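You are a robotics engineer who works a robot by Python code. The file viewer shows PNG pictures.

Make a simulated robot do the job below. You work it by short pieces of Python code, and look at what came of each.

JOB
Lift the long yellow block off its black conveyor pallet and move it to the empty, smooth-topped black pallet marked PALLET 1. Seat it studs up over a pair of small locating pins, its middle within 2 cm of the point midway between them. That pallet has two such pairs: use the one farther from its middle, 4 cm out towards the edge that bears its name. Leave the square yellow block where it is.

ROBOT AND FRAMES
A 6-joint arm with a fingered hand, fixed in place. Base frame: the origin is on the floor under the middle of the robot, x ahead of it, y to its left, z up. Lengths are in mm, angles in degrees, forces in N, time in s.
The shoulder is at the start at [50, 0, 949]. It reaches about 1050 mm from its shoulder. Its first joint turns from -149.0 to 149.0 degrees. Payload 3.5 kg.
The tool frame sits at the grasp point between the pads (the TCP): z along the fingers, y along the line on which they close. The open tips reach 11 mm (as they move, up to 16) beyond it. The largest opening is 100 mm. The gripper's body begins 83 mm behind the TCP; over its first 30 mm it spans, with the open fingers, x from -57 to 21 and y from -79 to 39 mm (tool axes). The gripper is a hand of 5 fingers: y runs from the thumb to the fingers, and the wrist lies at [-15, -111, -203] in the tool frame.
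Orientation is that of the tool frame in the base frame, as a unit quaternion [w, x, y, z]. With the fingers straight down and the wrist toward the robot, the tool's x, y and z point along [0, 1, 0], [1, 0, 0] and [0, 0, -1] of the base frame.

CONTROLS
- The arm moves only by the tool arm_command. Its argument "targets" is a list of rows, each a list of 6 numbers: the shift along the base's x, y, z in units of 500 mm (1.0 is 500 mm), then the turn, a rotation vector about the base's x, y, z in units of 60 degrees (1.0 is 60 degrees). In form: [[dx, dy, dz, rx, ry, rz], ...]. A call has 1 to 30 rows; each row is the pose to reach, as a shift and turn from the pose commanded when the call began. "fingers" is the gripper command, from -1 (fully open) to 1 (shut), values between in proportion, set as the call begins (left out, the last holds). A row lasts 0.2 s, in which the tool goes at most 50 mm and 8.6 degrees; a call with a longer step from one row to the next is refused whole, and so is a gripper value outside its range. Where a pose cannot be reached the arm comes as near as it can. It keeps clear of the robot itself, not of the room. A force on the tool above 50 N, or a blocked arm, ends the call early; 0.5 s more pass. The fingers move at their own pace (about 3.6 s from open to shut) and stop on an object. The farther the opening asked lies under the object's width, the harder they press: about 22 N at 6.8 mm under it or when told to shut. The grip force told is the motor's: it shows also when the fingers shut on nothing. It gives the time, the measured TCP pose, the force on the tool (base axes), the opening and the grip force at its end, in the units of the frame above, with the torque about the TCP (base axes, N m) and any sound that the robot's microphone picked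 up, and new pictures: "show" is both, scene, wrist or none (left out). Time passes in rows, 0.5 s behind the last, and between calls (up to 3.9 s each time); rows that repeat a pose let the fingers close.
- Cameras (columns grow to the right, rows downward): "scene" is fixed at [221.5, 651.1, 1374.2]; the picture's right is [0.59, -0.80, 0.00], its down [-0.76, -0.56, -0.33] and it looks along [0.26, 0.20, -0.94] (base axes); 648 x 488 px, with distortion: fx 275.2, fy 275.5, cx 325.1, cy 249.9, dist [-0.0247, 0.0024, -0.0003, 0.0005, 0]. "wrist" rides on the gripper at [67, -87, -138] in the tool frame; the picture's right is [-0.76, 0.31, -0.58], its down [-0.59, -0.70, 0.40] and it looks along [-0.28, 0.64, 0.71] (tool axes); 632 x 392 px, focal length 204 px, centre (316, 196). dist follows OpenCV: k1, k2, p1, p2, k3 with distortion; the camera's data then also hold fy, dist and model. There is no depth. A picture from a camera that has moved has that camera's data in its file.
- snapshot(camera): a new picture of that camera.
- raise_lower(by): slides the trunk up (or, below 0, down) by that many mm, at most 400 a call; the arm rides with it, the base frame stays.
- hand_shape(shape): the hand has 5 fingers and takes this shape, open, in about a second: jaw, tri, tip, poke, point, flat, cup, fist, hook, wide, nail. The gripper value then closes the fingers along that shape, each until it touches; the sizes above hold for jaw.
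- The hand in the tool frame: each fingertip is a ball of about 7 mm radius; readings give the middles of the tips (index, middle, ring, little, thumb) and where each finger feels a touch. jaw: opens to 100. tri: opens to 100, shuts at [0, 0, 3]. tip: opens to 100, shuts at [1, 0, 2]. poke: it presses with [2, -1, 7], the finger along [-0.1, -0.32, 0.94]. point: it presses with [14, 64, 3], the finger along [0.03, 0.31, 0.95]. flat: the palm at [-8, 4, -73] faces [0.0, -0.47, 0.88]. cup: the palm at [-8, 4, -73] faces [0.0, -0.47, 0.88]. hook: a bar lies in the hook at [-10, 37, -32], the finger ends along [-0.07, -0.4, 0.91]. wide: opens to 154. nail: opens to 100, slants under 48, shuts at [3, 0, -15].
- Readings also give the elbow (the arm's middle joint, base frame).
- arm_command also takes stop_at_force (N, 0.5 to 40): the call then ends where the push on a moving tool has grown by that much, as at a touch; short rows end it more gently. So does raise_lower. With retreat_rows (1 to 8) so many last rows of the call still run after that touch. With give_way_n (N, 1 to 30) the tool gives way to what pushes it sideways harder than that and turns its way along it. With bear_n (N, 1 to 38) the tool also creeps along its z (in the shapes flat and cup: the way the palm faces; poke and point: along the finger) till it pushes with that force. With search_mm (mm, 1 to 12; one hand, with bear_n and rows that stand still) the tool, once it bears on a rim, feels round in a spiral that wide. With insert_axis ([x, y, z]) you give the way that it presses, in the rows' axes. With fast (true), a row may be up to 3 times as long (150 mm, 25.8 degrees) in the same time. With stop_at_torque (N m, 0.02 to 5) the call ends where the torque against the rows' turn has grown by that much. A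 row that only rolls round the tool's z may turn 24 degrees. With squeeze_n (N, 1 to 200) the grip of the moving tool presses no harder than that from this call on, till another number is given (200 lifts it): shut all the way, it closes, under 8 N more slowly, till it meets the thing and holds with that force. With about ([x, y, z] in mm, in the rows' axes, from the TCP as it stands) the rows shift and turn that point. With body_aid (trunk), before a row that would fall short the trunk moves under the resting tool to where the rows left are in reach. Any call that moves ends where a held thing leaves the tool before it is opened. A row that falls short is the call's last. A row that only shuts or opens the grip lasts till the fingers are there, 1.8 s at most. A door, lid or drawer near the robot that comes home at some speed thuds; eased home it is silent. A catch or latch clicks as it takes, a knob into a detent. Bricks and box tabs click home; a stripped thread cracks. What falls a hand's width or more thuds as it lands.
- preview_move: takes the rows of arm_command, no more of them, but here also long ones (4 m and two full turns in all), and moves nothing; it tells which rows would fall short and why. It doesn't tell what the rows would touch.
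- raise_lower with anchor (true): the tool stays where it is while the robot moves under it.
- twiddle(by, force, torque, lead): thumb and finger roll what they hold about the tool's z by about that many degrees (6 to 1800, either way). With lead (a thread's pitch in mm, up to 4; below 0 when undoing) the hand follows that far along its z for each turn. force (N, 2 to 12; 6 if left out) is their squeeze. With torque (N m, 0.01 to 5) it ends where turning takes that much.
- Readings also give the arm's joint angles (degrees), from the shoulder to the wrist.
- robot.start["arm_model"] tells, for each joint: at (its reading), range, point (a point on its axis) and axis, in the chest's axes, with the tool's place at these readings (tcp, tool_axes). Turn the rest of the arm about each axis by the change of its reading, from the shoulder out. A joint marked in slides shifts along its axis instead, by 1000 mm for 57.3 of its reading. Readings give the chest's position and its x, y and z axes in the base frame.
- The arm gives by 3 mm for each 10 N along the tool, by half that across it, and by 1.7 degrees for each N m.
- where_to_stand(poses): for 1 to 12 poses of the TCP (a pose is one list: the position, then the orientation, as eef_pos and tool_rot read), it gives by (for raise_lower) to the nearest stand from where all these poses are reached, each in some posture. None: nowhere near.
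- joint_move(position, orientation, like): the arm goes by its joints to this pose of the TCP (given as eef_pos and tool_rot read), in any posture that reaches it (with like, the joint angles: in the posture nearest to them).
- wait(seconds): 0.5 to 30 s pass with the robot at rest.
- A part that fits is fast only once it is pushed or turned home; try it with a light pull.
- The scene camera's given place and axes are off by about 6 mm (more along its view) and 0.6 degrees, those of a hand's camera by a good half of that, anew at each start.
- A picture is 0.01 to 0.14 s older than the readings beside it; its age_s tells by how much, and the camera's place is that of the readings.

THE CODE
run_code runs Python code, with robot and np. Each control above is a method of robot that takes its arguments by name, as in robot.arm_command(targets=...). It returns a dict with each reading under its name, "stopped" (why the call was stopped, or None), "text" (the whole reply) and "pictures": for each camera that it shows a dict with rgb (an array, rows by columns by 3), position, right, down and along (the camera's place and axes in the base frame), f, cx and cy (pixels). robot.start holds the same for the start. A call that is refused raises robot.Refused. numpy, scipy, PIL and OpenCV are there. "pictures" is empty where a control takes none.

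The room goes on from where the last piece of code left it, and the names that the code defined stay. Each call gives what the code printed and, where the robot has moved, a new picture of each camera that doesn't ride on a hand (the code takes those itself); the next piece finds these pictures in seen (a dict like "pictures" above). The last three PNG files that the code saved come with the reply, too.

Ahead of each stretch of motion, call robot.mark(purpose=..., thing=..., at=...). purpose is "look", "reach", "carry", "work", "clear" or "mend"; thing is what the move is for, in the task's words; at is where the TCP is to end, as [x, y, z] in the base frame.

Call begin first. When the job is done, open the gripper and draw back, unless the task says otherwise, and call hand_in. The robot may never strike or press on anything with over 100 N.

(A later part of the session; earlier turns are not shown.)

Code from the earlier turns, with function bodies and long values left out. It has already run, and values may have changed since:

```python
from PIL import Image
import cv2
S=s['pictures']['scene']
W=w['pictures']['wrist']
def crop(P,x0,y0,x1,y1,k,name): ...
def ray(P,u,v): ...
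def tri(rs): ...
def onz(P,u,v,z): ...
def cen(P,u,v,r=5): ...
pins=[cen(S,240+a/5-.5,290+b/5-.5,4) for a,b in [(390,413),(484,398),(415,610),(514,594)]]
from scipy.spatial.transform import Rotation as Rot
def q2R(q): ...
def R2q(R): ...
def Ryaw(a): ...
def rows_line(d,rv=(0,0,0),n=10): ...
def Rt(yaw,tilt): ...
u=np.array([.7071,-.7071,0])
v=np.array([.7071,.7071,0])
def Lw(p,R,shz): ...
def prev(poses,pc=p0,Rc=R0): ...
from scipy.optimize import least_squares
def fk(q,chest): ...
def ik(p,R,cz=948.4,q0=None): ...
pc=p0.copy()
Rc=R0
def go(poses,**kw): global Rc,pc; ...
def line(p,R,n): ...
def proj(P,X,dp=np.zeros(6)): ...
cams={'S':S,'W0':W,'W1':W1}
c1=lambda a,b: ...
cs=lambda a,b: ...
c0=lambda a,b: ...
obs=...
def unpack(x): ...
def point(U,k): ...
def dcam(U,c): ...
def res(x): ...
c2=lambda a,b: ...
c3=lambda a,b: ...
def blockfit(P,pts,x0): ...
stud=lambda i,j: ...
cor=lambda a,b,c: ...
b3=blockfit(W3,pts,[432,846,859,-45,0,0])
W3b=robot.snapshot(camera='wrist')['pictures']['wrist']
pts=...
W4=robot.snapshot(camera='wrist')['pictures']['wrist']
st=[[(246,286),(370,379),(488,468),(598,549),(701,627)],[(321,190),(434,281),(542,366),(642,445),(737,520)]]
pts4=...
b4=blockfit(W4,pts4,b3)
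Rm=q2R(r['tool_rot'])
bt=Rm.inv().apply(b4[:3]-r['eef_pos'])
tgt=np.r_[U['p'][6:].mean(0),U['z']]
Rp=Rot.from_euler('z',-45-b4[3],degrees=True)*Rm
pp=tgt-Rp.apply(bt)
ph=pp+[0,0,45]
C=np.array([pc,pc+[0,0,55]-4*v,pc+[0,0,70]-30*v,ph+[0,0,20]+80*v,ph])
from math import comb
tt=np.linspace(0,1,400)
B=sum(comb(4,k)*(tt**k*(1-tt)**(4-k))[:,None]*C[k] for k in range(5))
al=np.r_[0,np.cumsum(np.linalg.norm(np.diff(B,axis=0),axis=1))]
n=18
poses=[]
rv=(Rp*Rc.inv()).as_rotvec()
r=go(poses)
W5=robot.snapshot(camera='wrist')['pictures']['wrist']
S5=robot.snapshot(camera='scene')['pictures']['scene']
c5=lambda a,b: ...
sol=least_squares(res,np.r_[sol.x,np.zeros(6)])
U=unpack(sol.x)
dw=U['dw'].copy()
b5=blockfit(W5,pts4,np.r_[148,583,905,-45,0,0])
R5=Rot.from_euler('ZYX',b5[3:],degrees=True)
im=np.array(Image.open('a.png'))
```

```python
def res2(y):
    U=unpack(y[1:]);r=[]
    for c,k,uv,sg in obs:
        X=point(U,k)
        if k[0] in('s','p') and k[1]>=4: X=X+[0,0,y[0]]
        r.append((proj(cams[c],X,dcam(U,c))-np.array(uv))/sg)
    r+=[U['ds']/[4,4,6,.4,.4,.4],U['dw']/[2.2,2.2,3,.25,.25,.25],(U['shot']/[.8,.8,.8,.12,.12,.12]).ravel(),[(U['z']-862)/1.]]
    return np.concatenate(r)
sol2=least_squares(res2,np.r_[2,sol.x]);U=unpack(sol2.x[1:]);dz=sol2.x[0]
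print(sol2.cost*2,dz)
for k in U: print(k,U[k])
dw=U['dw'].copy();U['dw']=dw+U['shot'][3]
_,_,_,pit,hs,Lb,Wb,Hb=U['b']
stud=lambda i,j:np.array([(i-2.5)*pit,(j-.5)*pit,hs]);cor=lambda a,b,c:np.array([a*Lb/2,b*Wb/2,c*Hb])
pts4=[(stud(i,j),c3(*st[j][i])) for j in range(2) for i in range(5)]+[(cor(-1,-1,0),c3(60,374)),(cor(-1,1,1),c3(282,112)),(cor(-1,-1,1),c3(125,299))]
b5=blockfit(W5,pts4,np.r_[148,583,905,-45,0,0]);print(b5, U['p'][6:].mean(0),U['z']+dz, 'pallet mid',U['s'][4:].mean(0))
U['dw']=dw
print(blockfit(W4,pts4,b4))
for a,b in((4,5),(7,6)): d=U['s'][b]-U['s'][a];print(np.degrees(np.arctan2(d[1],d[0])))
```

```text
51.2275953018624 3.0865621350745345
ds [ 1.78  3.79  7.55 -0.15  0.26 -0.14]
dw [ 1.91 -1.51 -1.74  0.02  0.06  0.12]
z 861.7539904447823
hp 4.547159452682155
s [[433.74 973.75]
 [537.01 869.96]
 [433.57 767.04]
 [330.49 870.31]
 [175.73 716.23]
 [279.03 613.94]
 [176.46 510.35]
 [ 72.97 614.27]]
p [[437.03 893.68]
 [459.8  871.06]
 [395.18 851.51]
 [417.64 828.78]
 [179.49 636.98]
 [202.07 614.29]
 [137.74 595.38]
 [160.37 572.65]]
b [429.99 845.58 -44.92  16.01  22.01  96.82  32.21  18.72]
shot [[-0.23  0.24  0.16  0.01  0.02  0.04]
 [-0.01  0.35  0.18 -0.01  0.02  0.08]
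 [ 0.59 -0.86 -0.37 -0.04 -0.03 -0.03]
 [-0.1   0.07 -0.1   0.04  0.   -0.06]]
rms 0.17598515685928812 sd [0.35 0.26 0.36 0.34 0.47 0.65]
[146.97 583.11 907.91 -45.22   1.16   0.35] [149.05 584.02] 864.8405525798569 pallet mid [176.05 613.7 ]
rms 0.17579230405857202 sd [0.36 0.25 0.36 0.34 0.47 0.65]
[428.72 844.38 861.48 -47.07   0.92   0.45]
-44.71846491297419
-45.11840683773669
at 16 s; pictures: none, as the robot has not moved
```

```python
Rn=Rot.from_euler('z',.3,degrees=True)*Rot.from_rotvec(-v*np.radians(.5))*Rc
pn=pc+[1.9,.9,-33]
print(Lw(pn-[0,0,12],Rn,948))
robot.mark(purpose='carry',thing='long yellow block',at=[163,575,880])
r=go(line(pn,Rn,5))
W6=robot.snapshot(camera='wrist')['pictures']['wrist']
def relfit(P,pts):
    # block pose relative to the pallet, from the screws in the same picture
    ks=[('s',4),('s',7),('s',6)];X=[point(U,k)+[0,0,dz] for k in ks]
    uv=[cen(P,*cen(P,*proj(P,x,U['dw']),rr),rr) for x,rr in zip(X,(8,13,10))]
    s=least_squares(lambda d:np.concatenate([(proj(P,x,U['dw']+d)-c)/.3 for x,c in zip(X,uv)]+[d/[2,2,2,.12,.12,.12]]),np.zeros(6))
    print('shot',s.x,s.cost*2);dw=U['dw'].copy();U['dw']=dw+s.x
    b=blockfit(P,pts,np.r_[148,583,870,-45,0,0]);U['dw']=dw
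    d=b[:3]-np.r_[U['p'][6:].mean(0),U['z']+dz];print('block',b,'off u,v,z',d@u,d@v,d[2]);return d
d=relfit(W6,pts4)
assert np.linalg.norm(d[:2])<4 and 6<d[2]<15
cor_=np.r_[-d[:2],0]
r=go([(pc+cor_*min(1,k*3)+np.array([0,0,-(d[2]+3)])*k,Rc) for k in np.arange(1,9)/8],stop_at_force=4)
W7=robot.snapshot(camera='wrist')['pictures']['wrist']
relfit(W7,pts4)
crop(W7,220,160,400,330,7,'a.png')
```

```text
487.01097469380267
time: 17.8
eef_pos: [160.9, 573.3, 889.7]
tool_rot: [0.019, 0.362, 0.931, 0.036]
ft_force: [-0.2, 0.9, 1.1]
torque: [0.02, 0.02, -0.01]
grip_width: 26.1
gripper_force: 15.8
shape: tri
fingertips: [[9.4, 19.5, 4.6], [-8.8, 17.9, 3.3], [-23.3, -20.0, -53.8], [-32.7, -16.4, -61.9], [0.0, -22.8, 2.1]]
touch: [[9.3, 13.8, 2.6], [-9.2, 12.8, 2.9], -, -, [0.2, -17.7, 3.2]]
joint angles: [-85.8, 106.0, 0.0, 0.5, -25.9, -73.0, 38.3]
elbow: [73.9, 370.5, 1055.8]
joints allow a turn about the tool's z of: [70.0, -10.0]
trunk travel left (down, up): [-444.0, 266.0]
chest position: [1.2, 1.5, 947.9]
chest axes: [[1.0, 0.0, 0.0004], [0.0, 1.0, -0.0019], [-0.0004, 0.0019, 1.0]]
shot [-0.13  0.87 -0.83 -0.09 -0.07 -0.18] 9.948014515229858
rms 0.17592804561974407 sd [0.35 0.26 0.36 0.34 0.47 0.65]
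block [146.85 583.51 874.13 -44.72   0.63   0.28] off u,v,z -1.2005026023987575 -1.9122390683830879 9.291602313072076
time: 20.0
eef_pos: [163.6, 574.5, 880.5]
tool_rot: [0.02, 0.362, 0.931, 0.036]
ft_force: [0.8, -0.2, 0.4]
torque: [-0.01, 0.02, 0.02]
grip_width: 26.0
gripper_force: 15.7
shape: tri
fingertips: [[9.4, 19.5, 4.6], [-8.8, 17.9, 3.3], [-23.3, -20.0, -53.8], [-32.7, -16.4, -61.9], [0.0, -22.8, 2.1]]
touch: [[8.6, 14.1, 3.6], [-9.1, 12.5, 3.5], -, -, [0.1, -18.5, 3.1]]
joint angles: [-85.4, 105.0, 0.0, 0.5, -25.9, -72.0, 38.5]
elbow: [79.8, 374.7, 1045.4]
joints allow a turn about the tool's z of: [70.0, 0.0]
trunk travel left (down, up): [-444.0, 266.0]
chest position: [-1.5, 0.9, 947.2]
chest axes: [[1.0, 0.0, 0.0005], [0.0, 1.0, -0.0018], [-0.0005, 0.0018, 1.0]]
stopped in row 8: the force on the tool changed by as much as was asked; the commanded pose now lies on the row's line, as far along as the tool got
shot [ 0.13  2.21 -0.69 -0.13 -0.07 -0.14] 12.291234240187107
rms 0.17613295389415415 sd [0.35 0.26 0.36 0.34 0.47 0.65]
block [149.87 584.76 865.36 -44.69   0.65   0.28] off u,v,z 0.05252307792776152 1.102603951065643 0.5212312443014753
at 20 s; pictures: scene, a.png
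```

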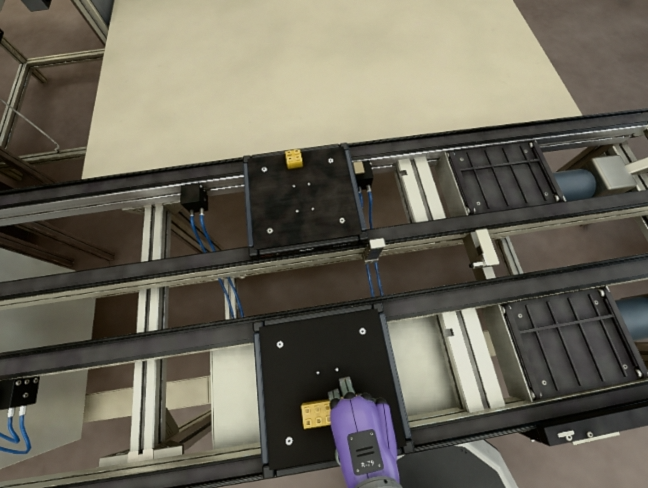

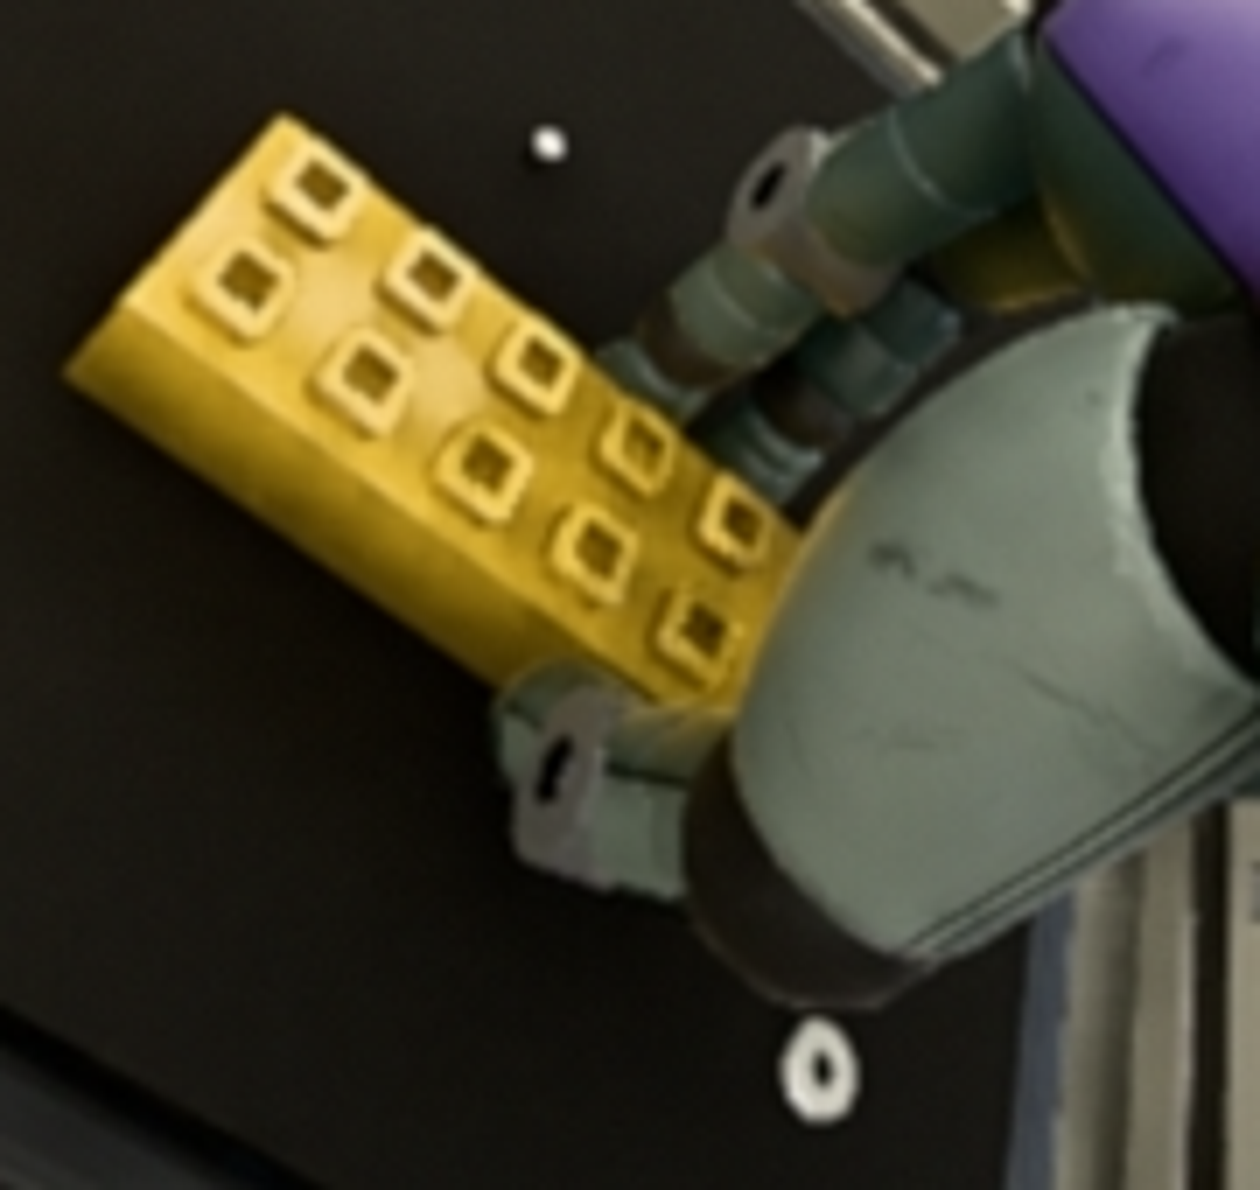

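```python
pe=np.array([235,545,1000.])
robot.mark(purpose='clear',thing='long yellow block',at=list(pe))
r=go([(pc,Rc)],fingers=-0.15)
assert r['grip_width']>45
C=np.array([pc,pc+[0,0,75],pe]);poses=[]
for i in range(1,9):
    t=i/8;s=t*t*(3-2*t);poses.append(((1-s)**2*C[0]+2*s*(1-s)*C[1]+s*s*C[2],Rc))
r=go(poses)
W8=robot.snapshot(camera='wrist')['pictures']['wrist'];S8=robot.snapshot(camera='scene')['pictures']['scene']
crop(W8,60,150,360,392,4,'a.png');crop(S8,290,385,380,440,12,'b.png')
im=np.array(Image.open('b.png'))
for g in pins[2:]: cv2.circle(im,(int((g[0]+.5-290)*12),int((g[1]+.5-385)*12)),8,(0,0,255),2)
Rb=Rot.from_euler('z',-45,degrees=True);c=np.r_[U['p'][6:].mean(0),U['z']+dz]
for i in range(6):
  for j in range(2):
    g=proj(S8,c+Rb.apply(stud(i,j)),U['ds']);cv2.circle(im,(int((g[0]+.5-290)*12),int((g[1]+.5-385)*12)),5,(255,0,0),1)
Image.fromarray(im).save('b.png')
Image.fromarray(np.hstack([S['rgb'][135:260,235:375],S8['rgb'][135:260,235:375]])).resize((1120,500),Image.BICUBIC).save('c.png')
```

```text
time: 21.7
eef_pos: [164.3, 574.4, 881.2]
tool_rot: [0.019, 0.362, 0.931, 0.034]
ft_force: [-0.1, 0.4, 3.1]
mean force: [0.54, 0.73, 2.49]
torque: [-0.09, 0.1, 0.01]
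grip_width: 66.0
gripper_force: 0.0
shape: tri
fingertips: [[9.0, 37.0, 4.0], [-9.6, 35.9, 3.7], [-24.3, -17.1, -41.3], [-33.8, -16.1, -49.7], [0.1, -42.6, 1.9]]
touch: [-, -, -, -, [4.5, -45.2, 11.4]]
joint angles: [-85.4, 105.1, 0.0, 0.5, -25.7, -72.2, 38.4]
elbow: [78.8, 374.7, 1047.4]
joints allow a turn about the tool's z of: [70.0, 0.0]
trunk travel left (down, up): [-444.0, 266.0]
chest position: [-1.4, 0.9, 947.3]
chest axes: [[1.0, 0.0, 0.0004], [0.0, 1.0, -0.0017], [-0.0004, 0.0017, 1.0]]
time: 24.0
eef_pos: [234.5, 545.2, 1000.3]
tool_rot: [0.019, 0.362, 0.931, 0.036]
ft_force: [0.0, 0.5, -0.3]
torque: [-0.01, -0.02, 0.01]
grip_width: 57.4
gripper_force: 0.1
shape: tri
fingertips: [[9.0, 37.0, 4.0], [-9.6, 35.9, 3.7], [-24.3, -17.1, -41.3], [-33.8, -16.1, -49.7], [-0.2, -36.7, 2.8]]
joint angles: [-76.1, 118.5, 0.0, 2.0, -19.2, -81.2, 25.0]
elbow: [137.2, 352.2, 1148.1]
joints allow a turn about the tool's z of: [70.0, -70.0]
trunk travel left (down, up): [-444.0, 266.0]
chest position: [-1.3, 0.9, 947.3]
chest axes: [[1.0, 0.0, 0.0003], [0.0, 1.0, -0.0018], [-0.0003, 0.0018, 1.0]]
at 24 s; pictures: scene, a.png, b.png, c.png
```

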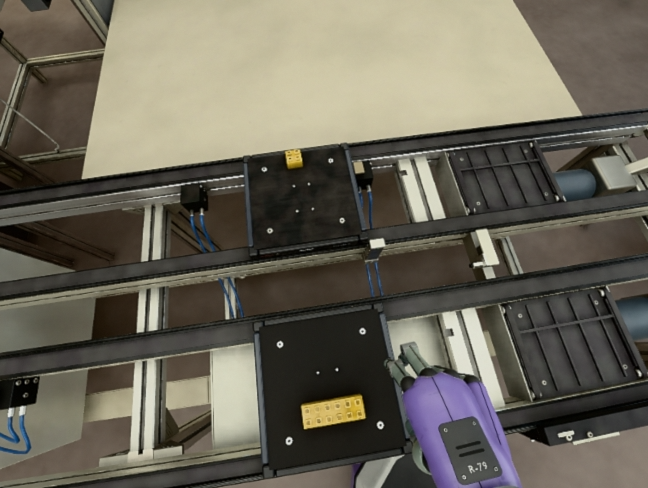

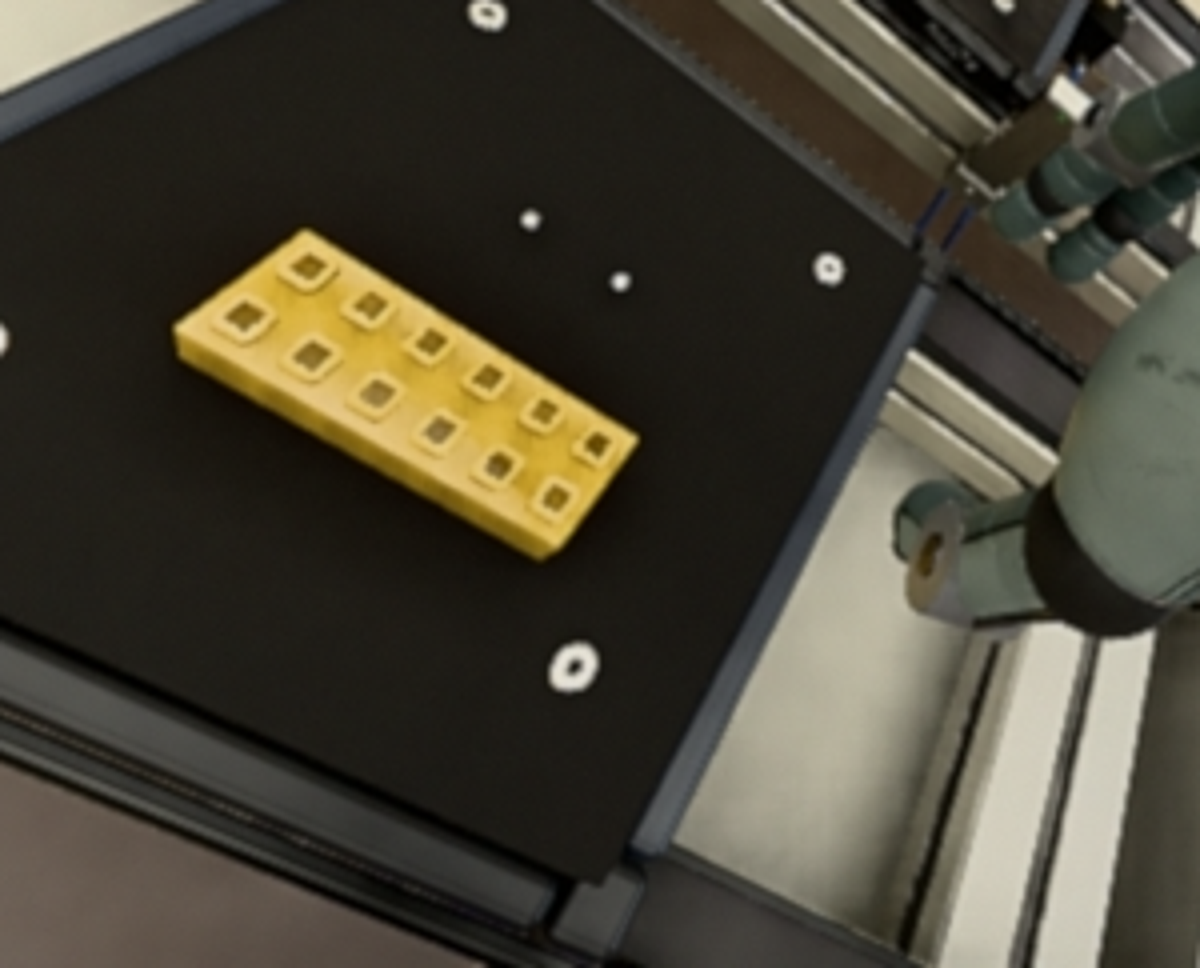

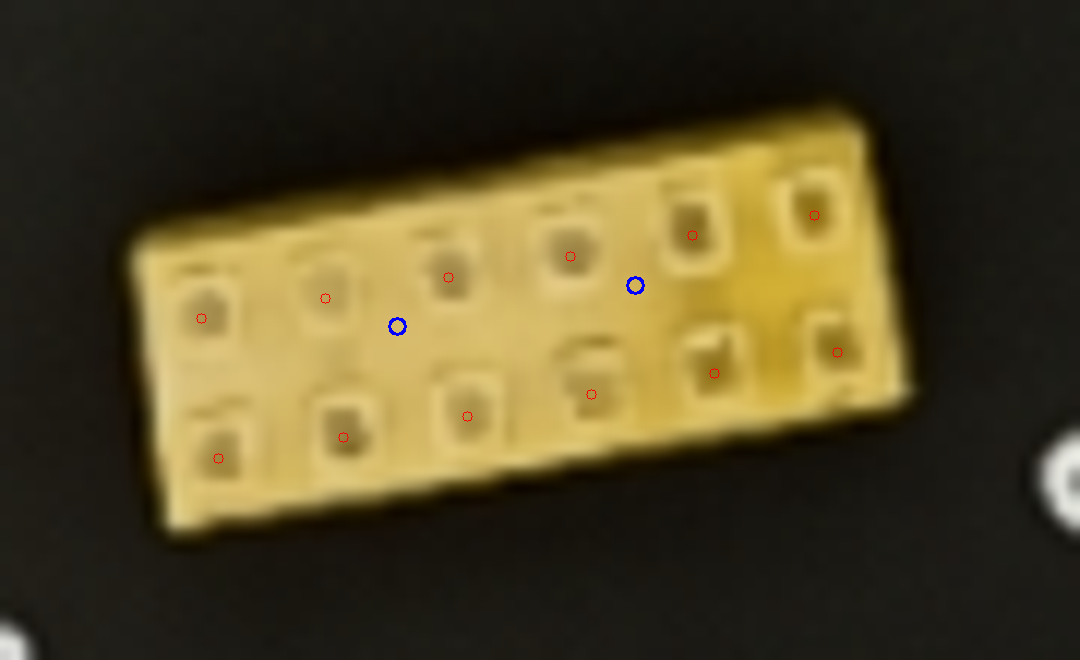

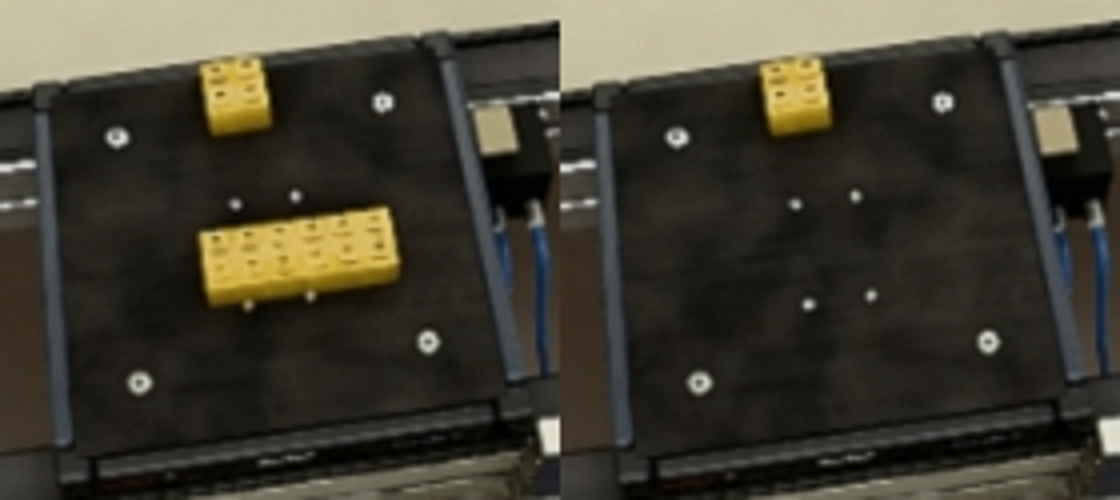

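Request:
hand_in()

```text
Handed in.
```

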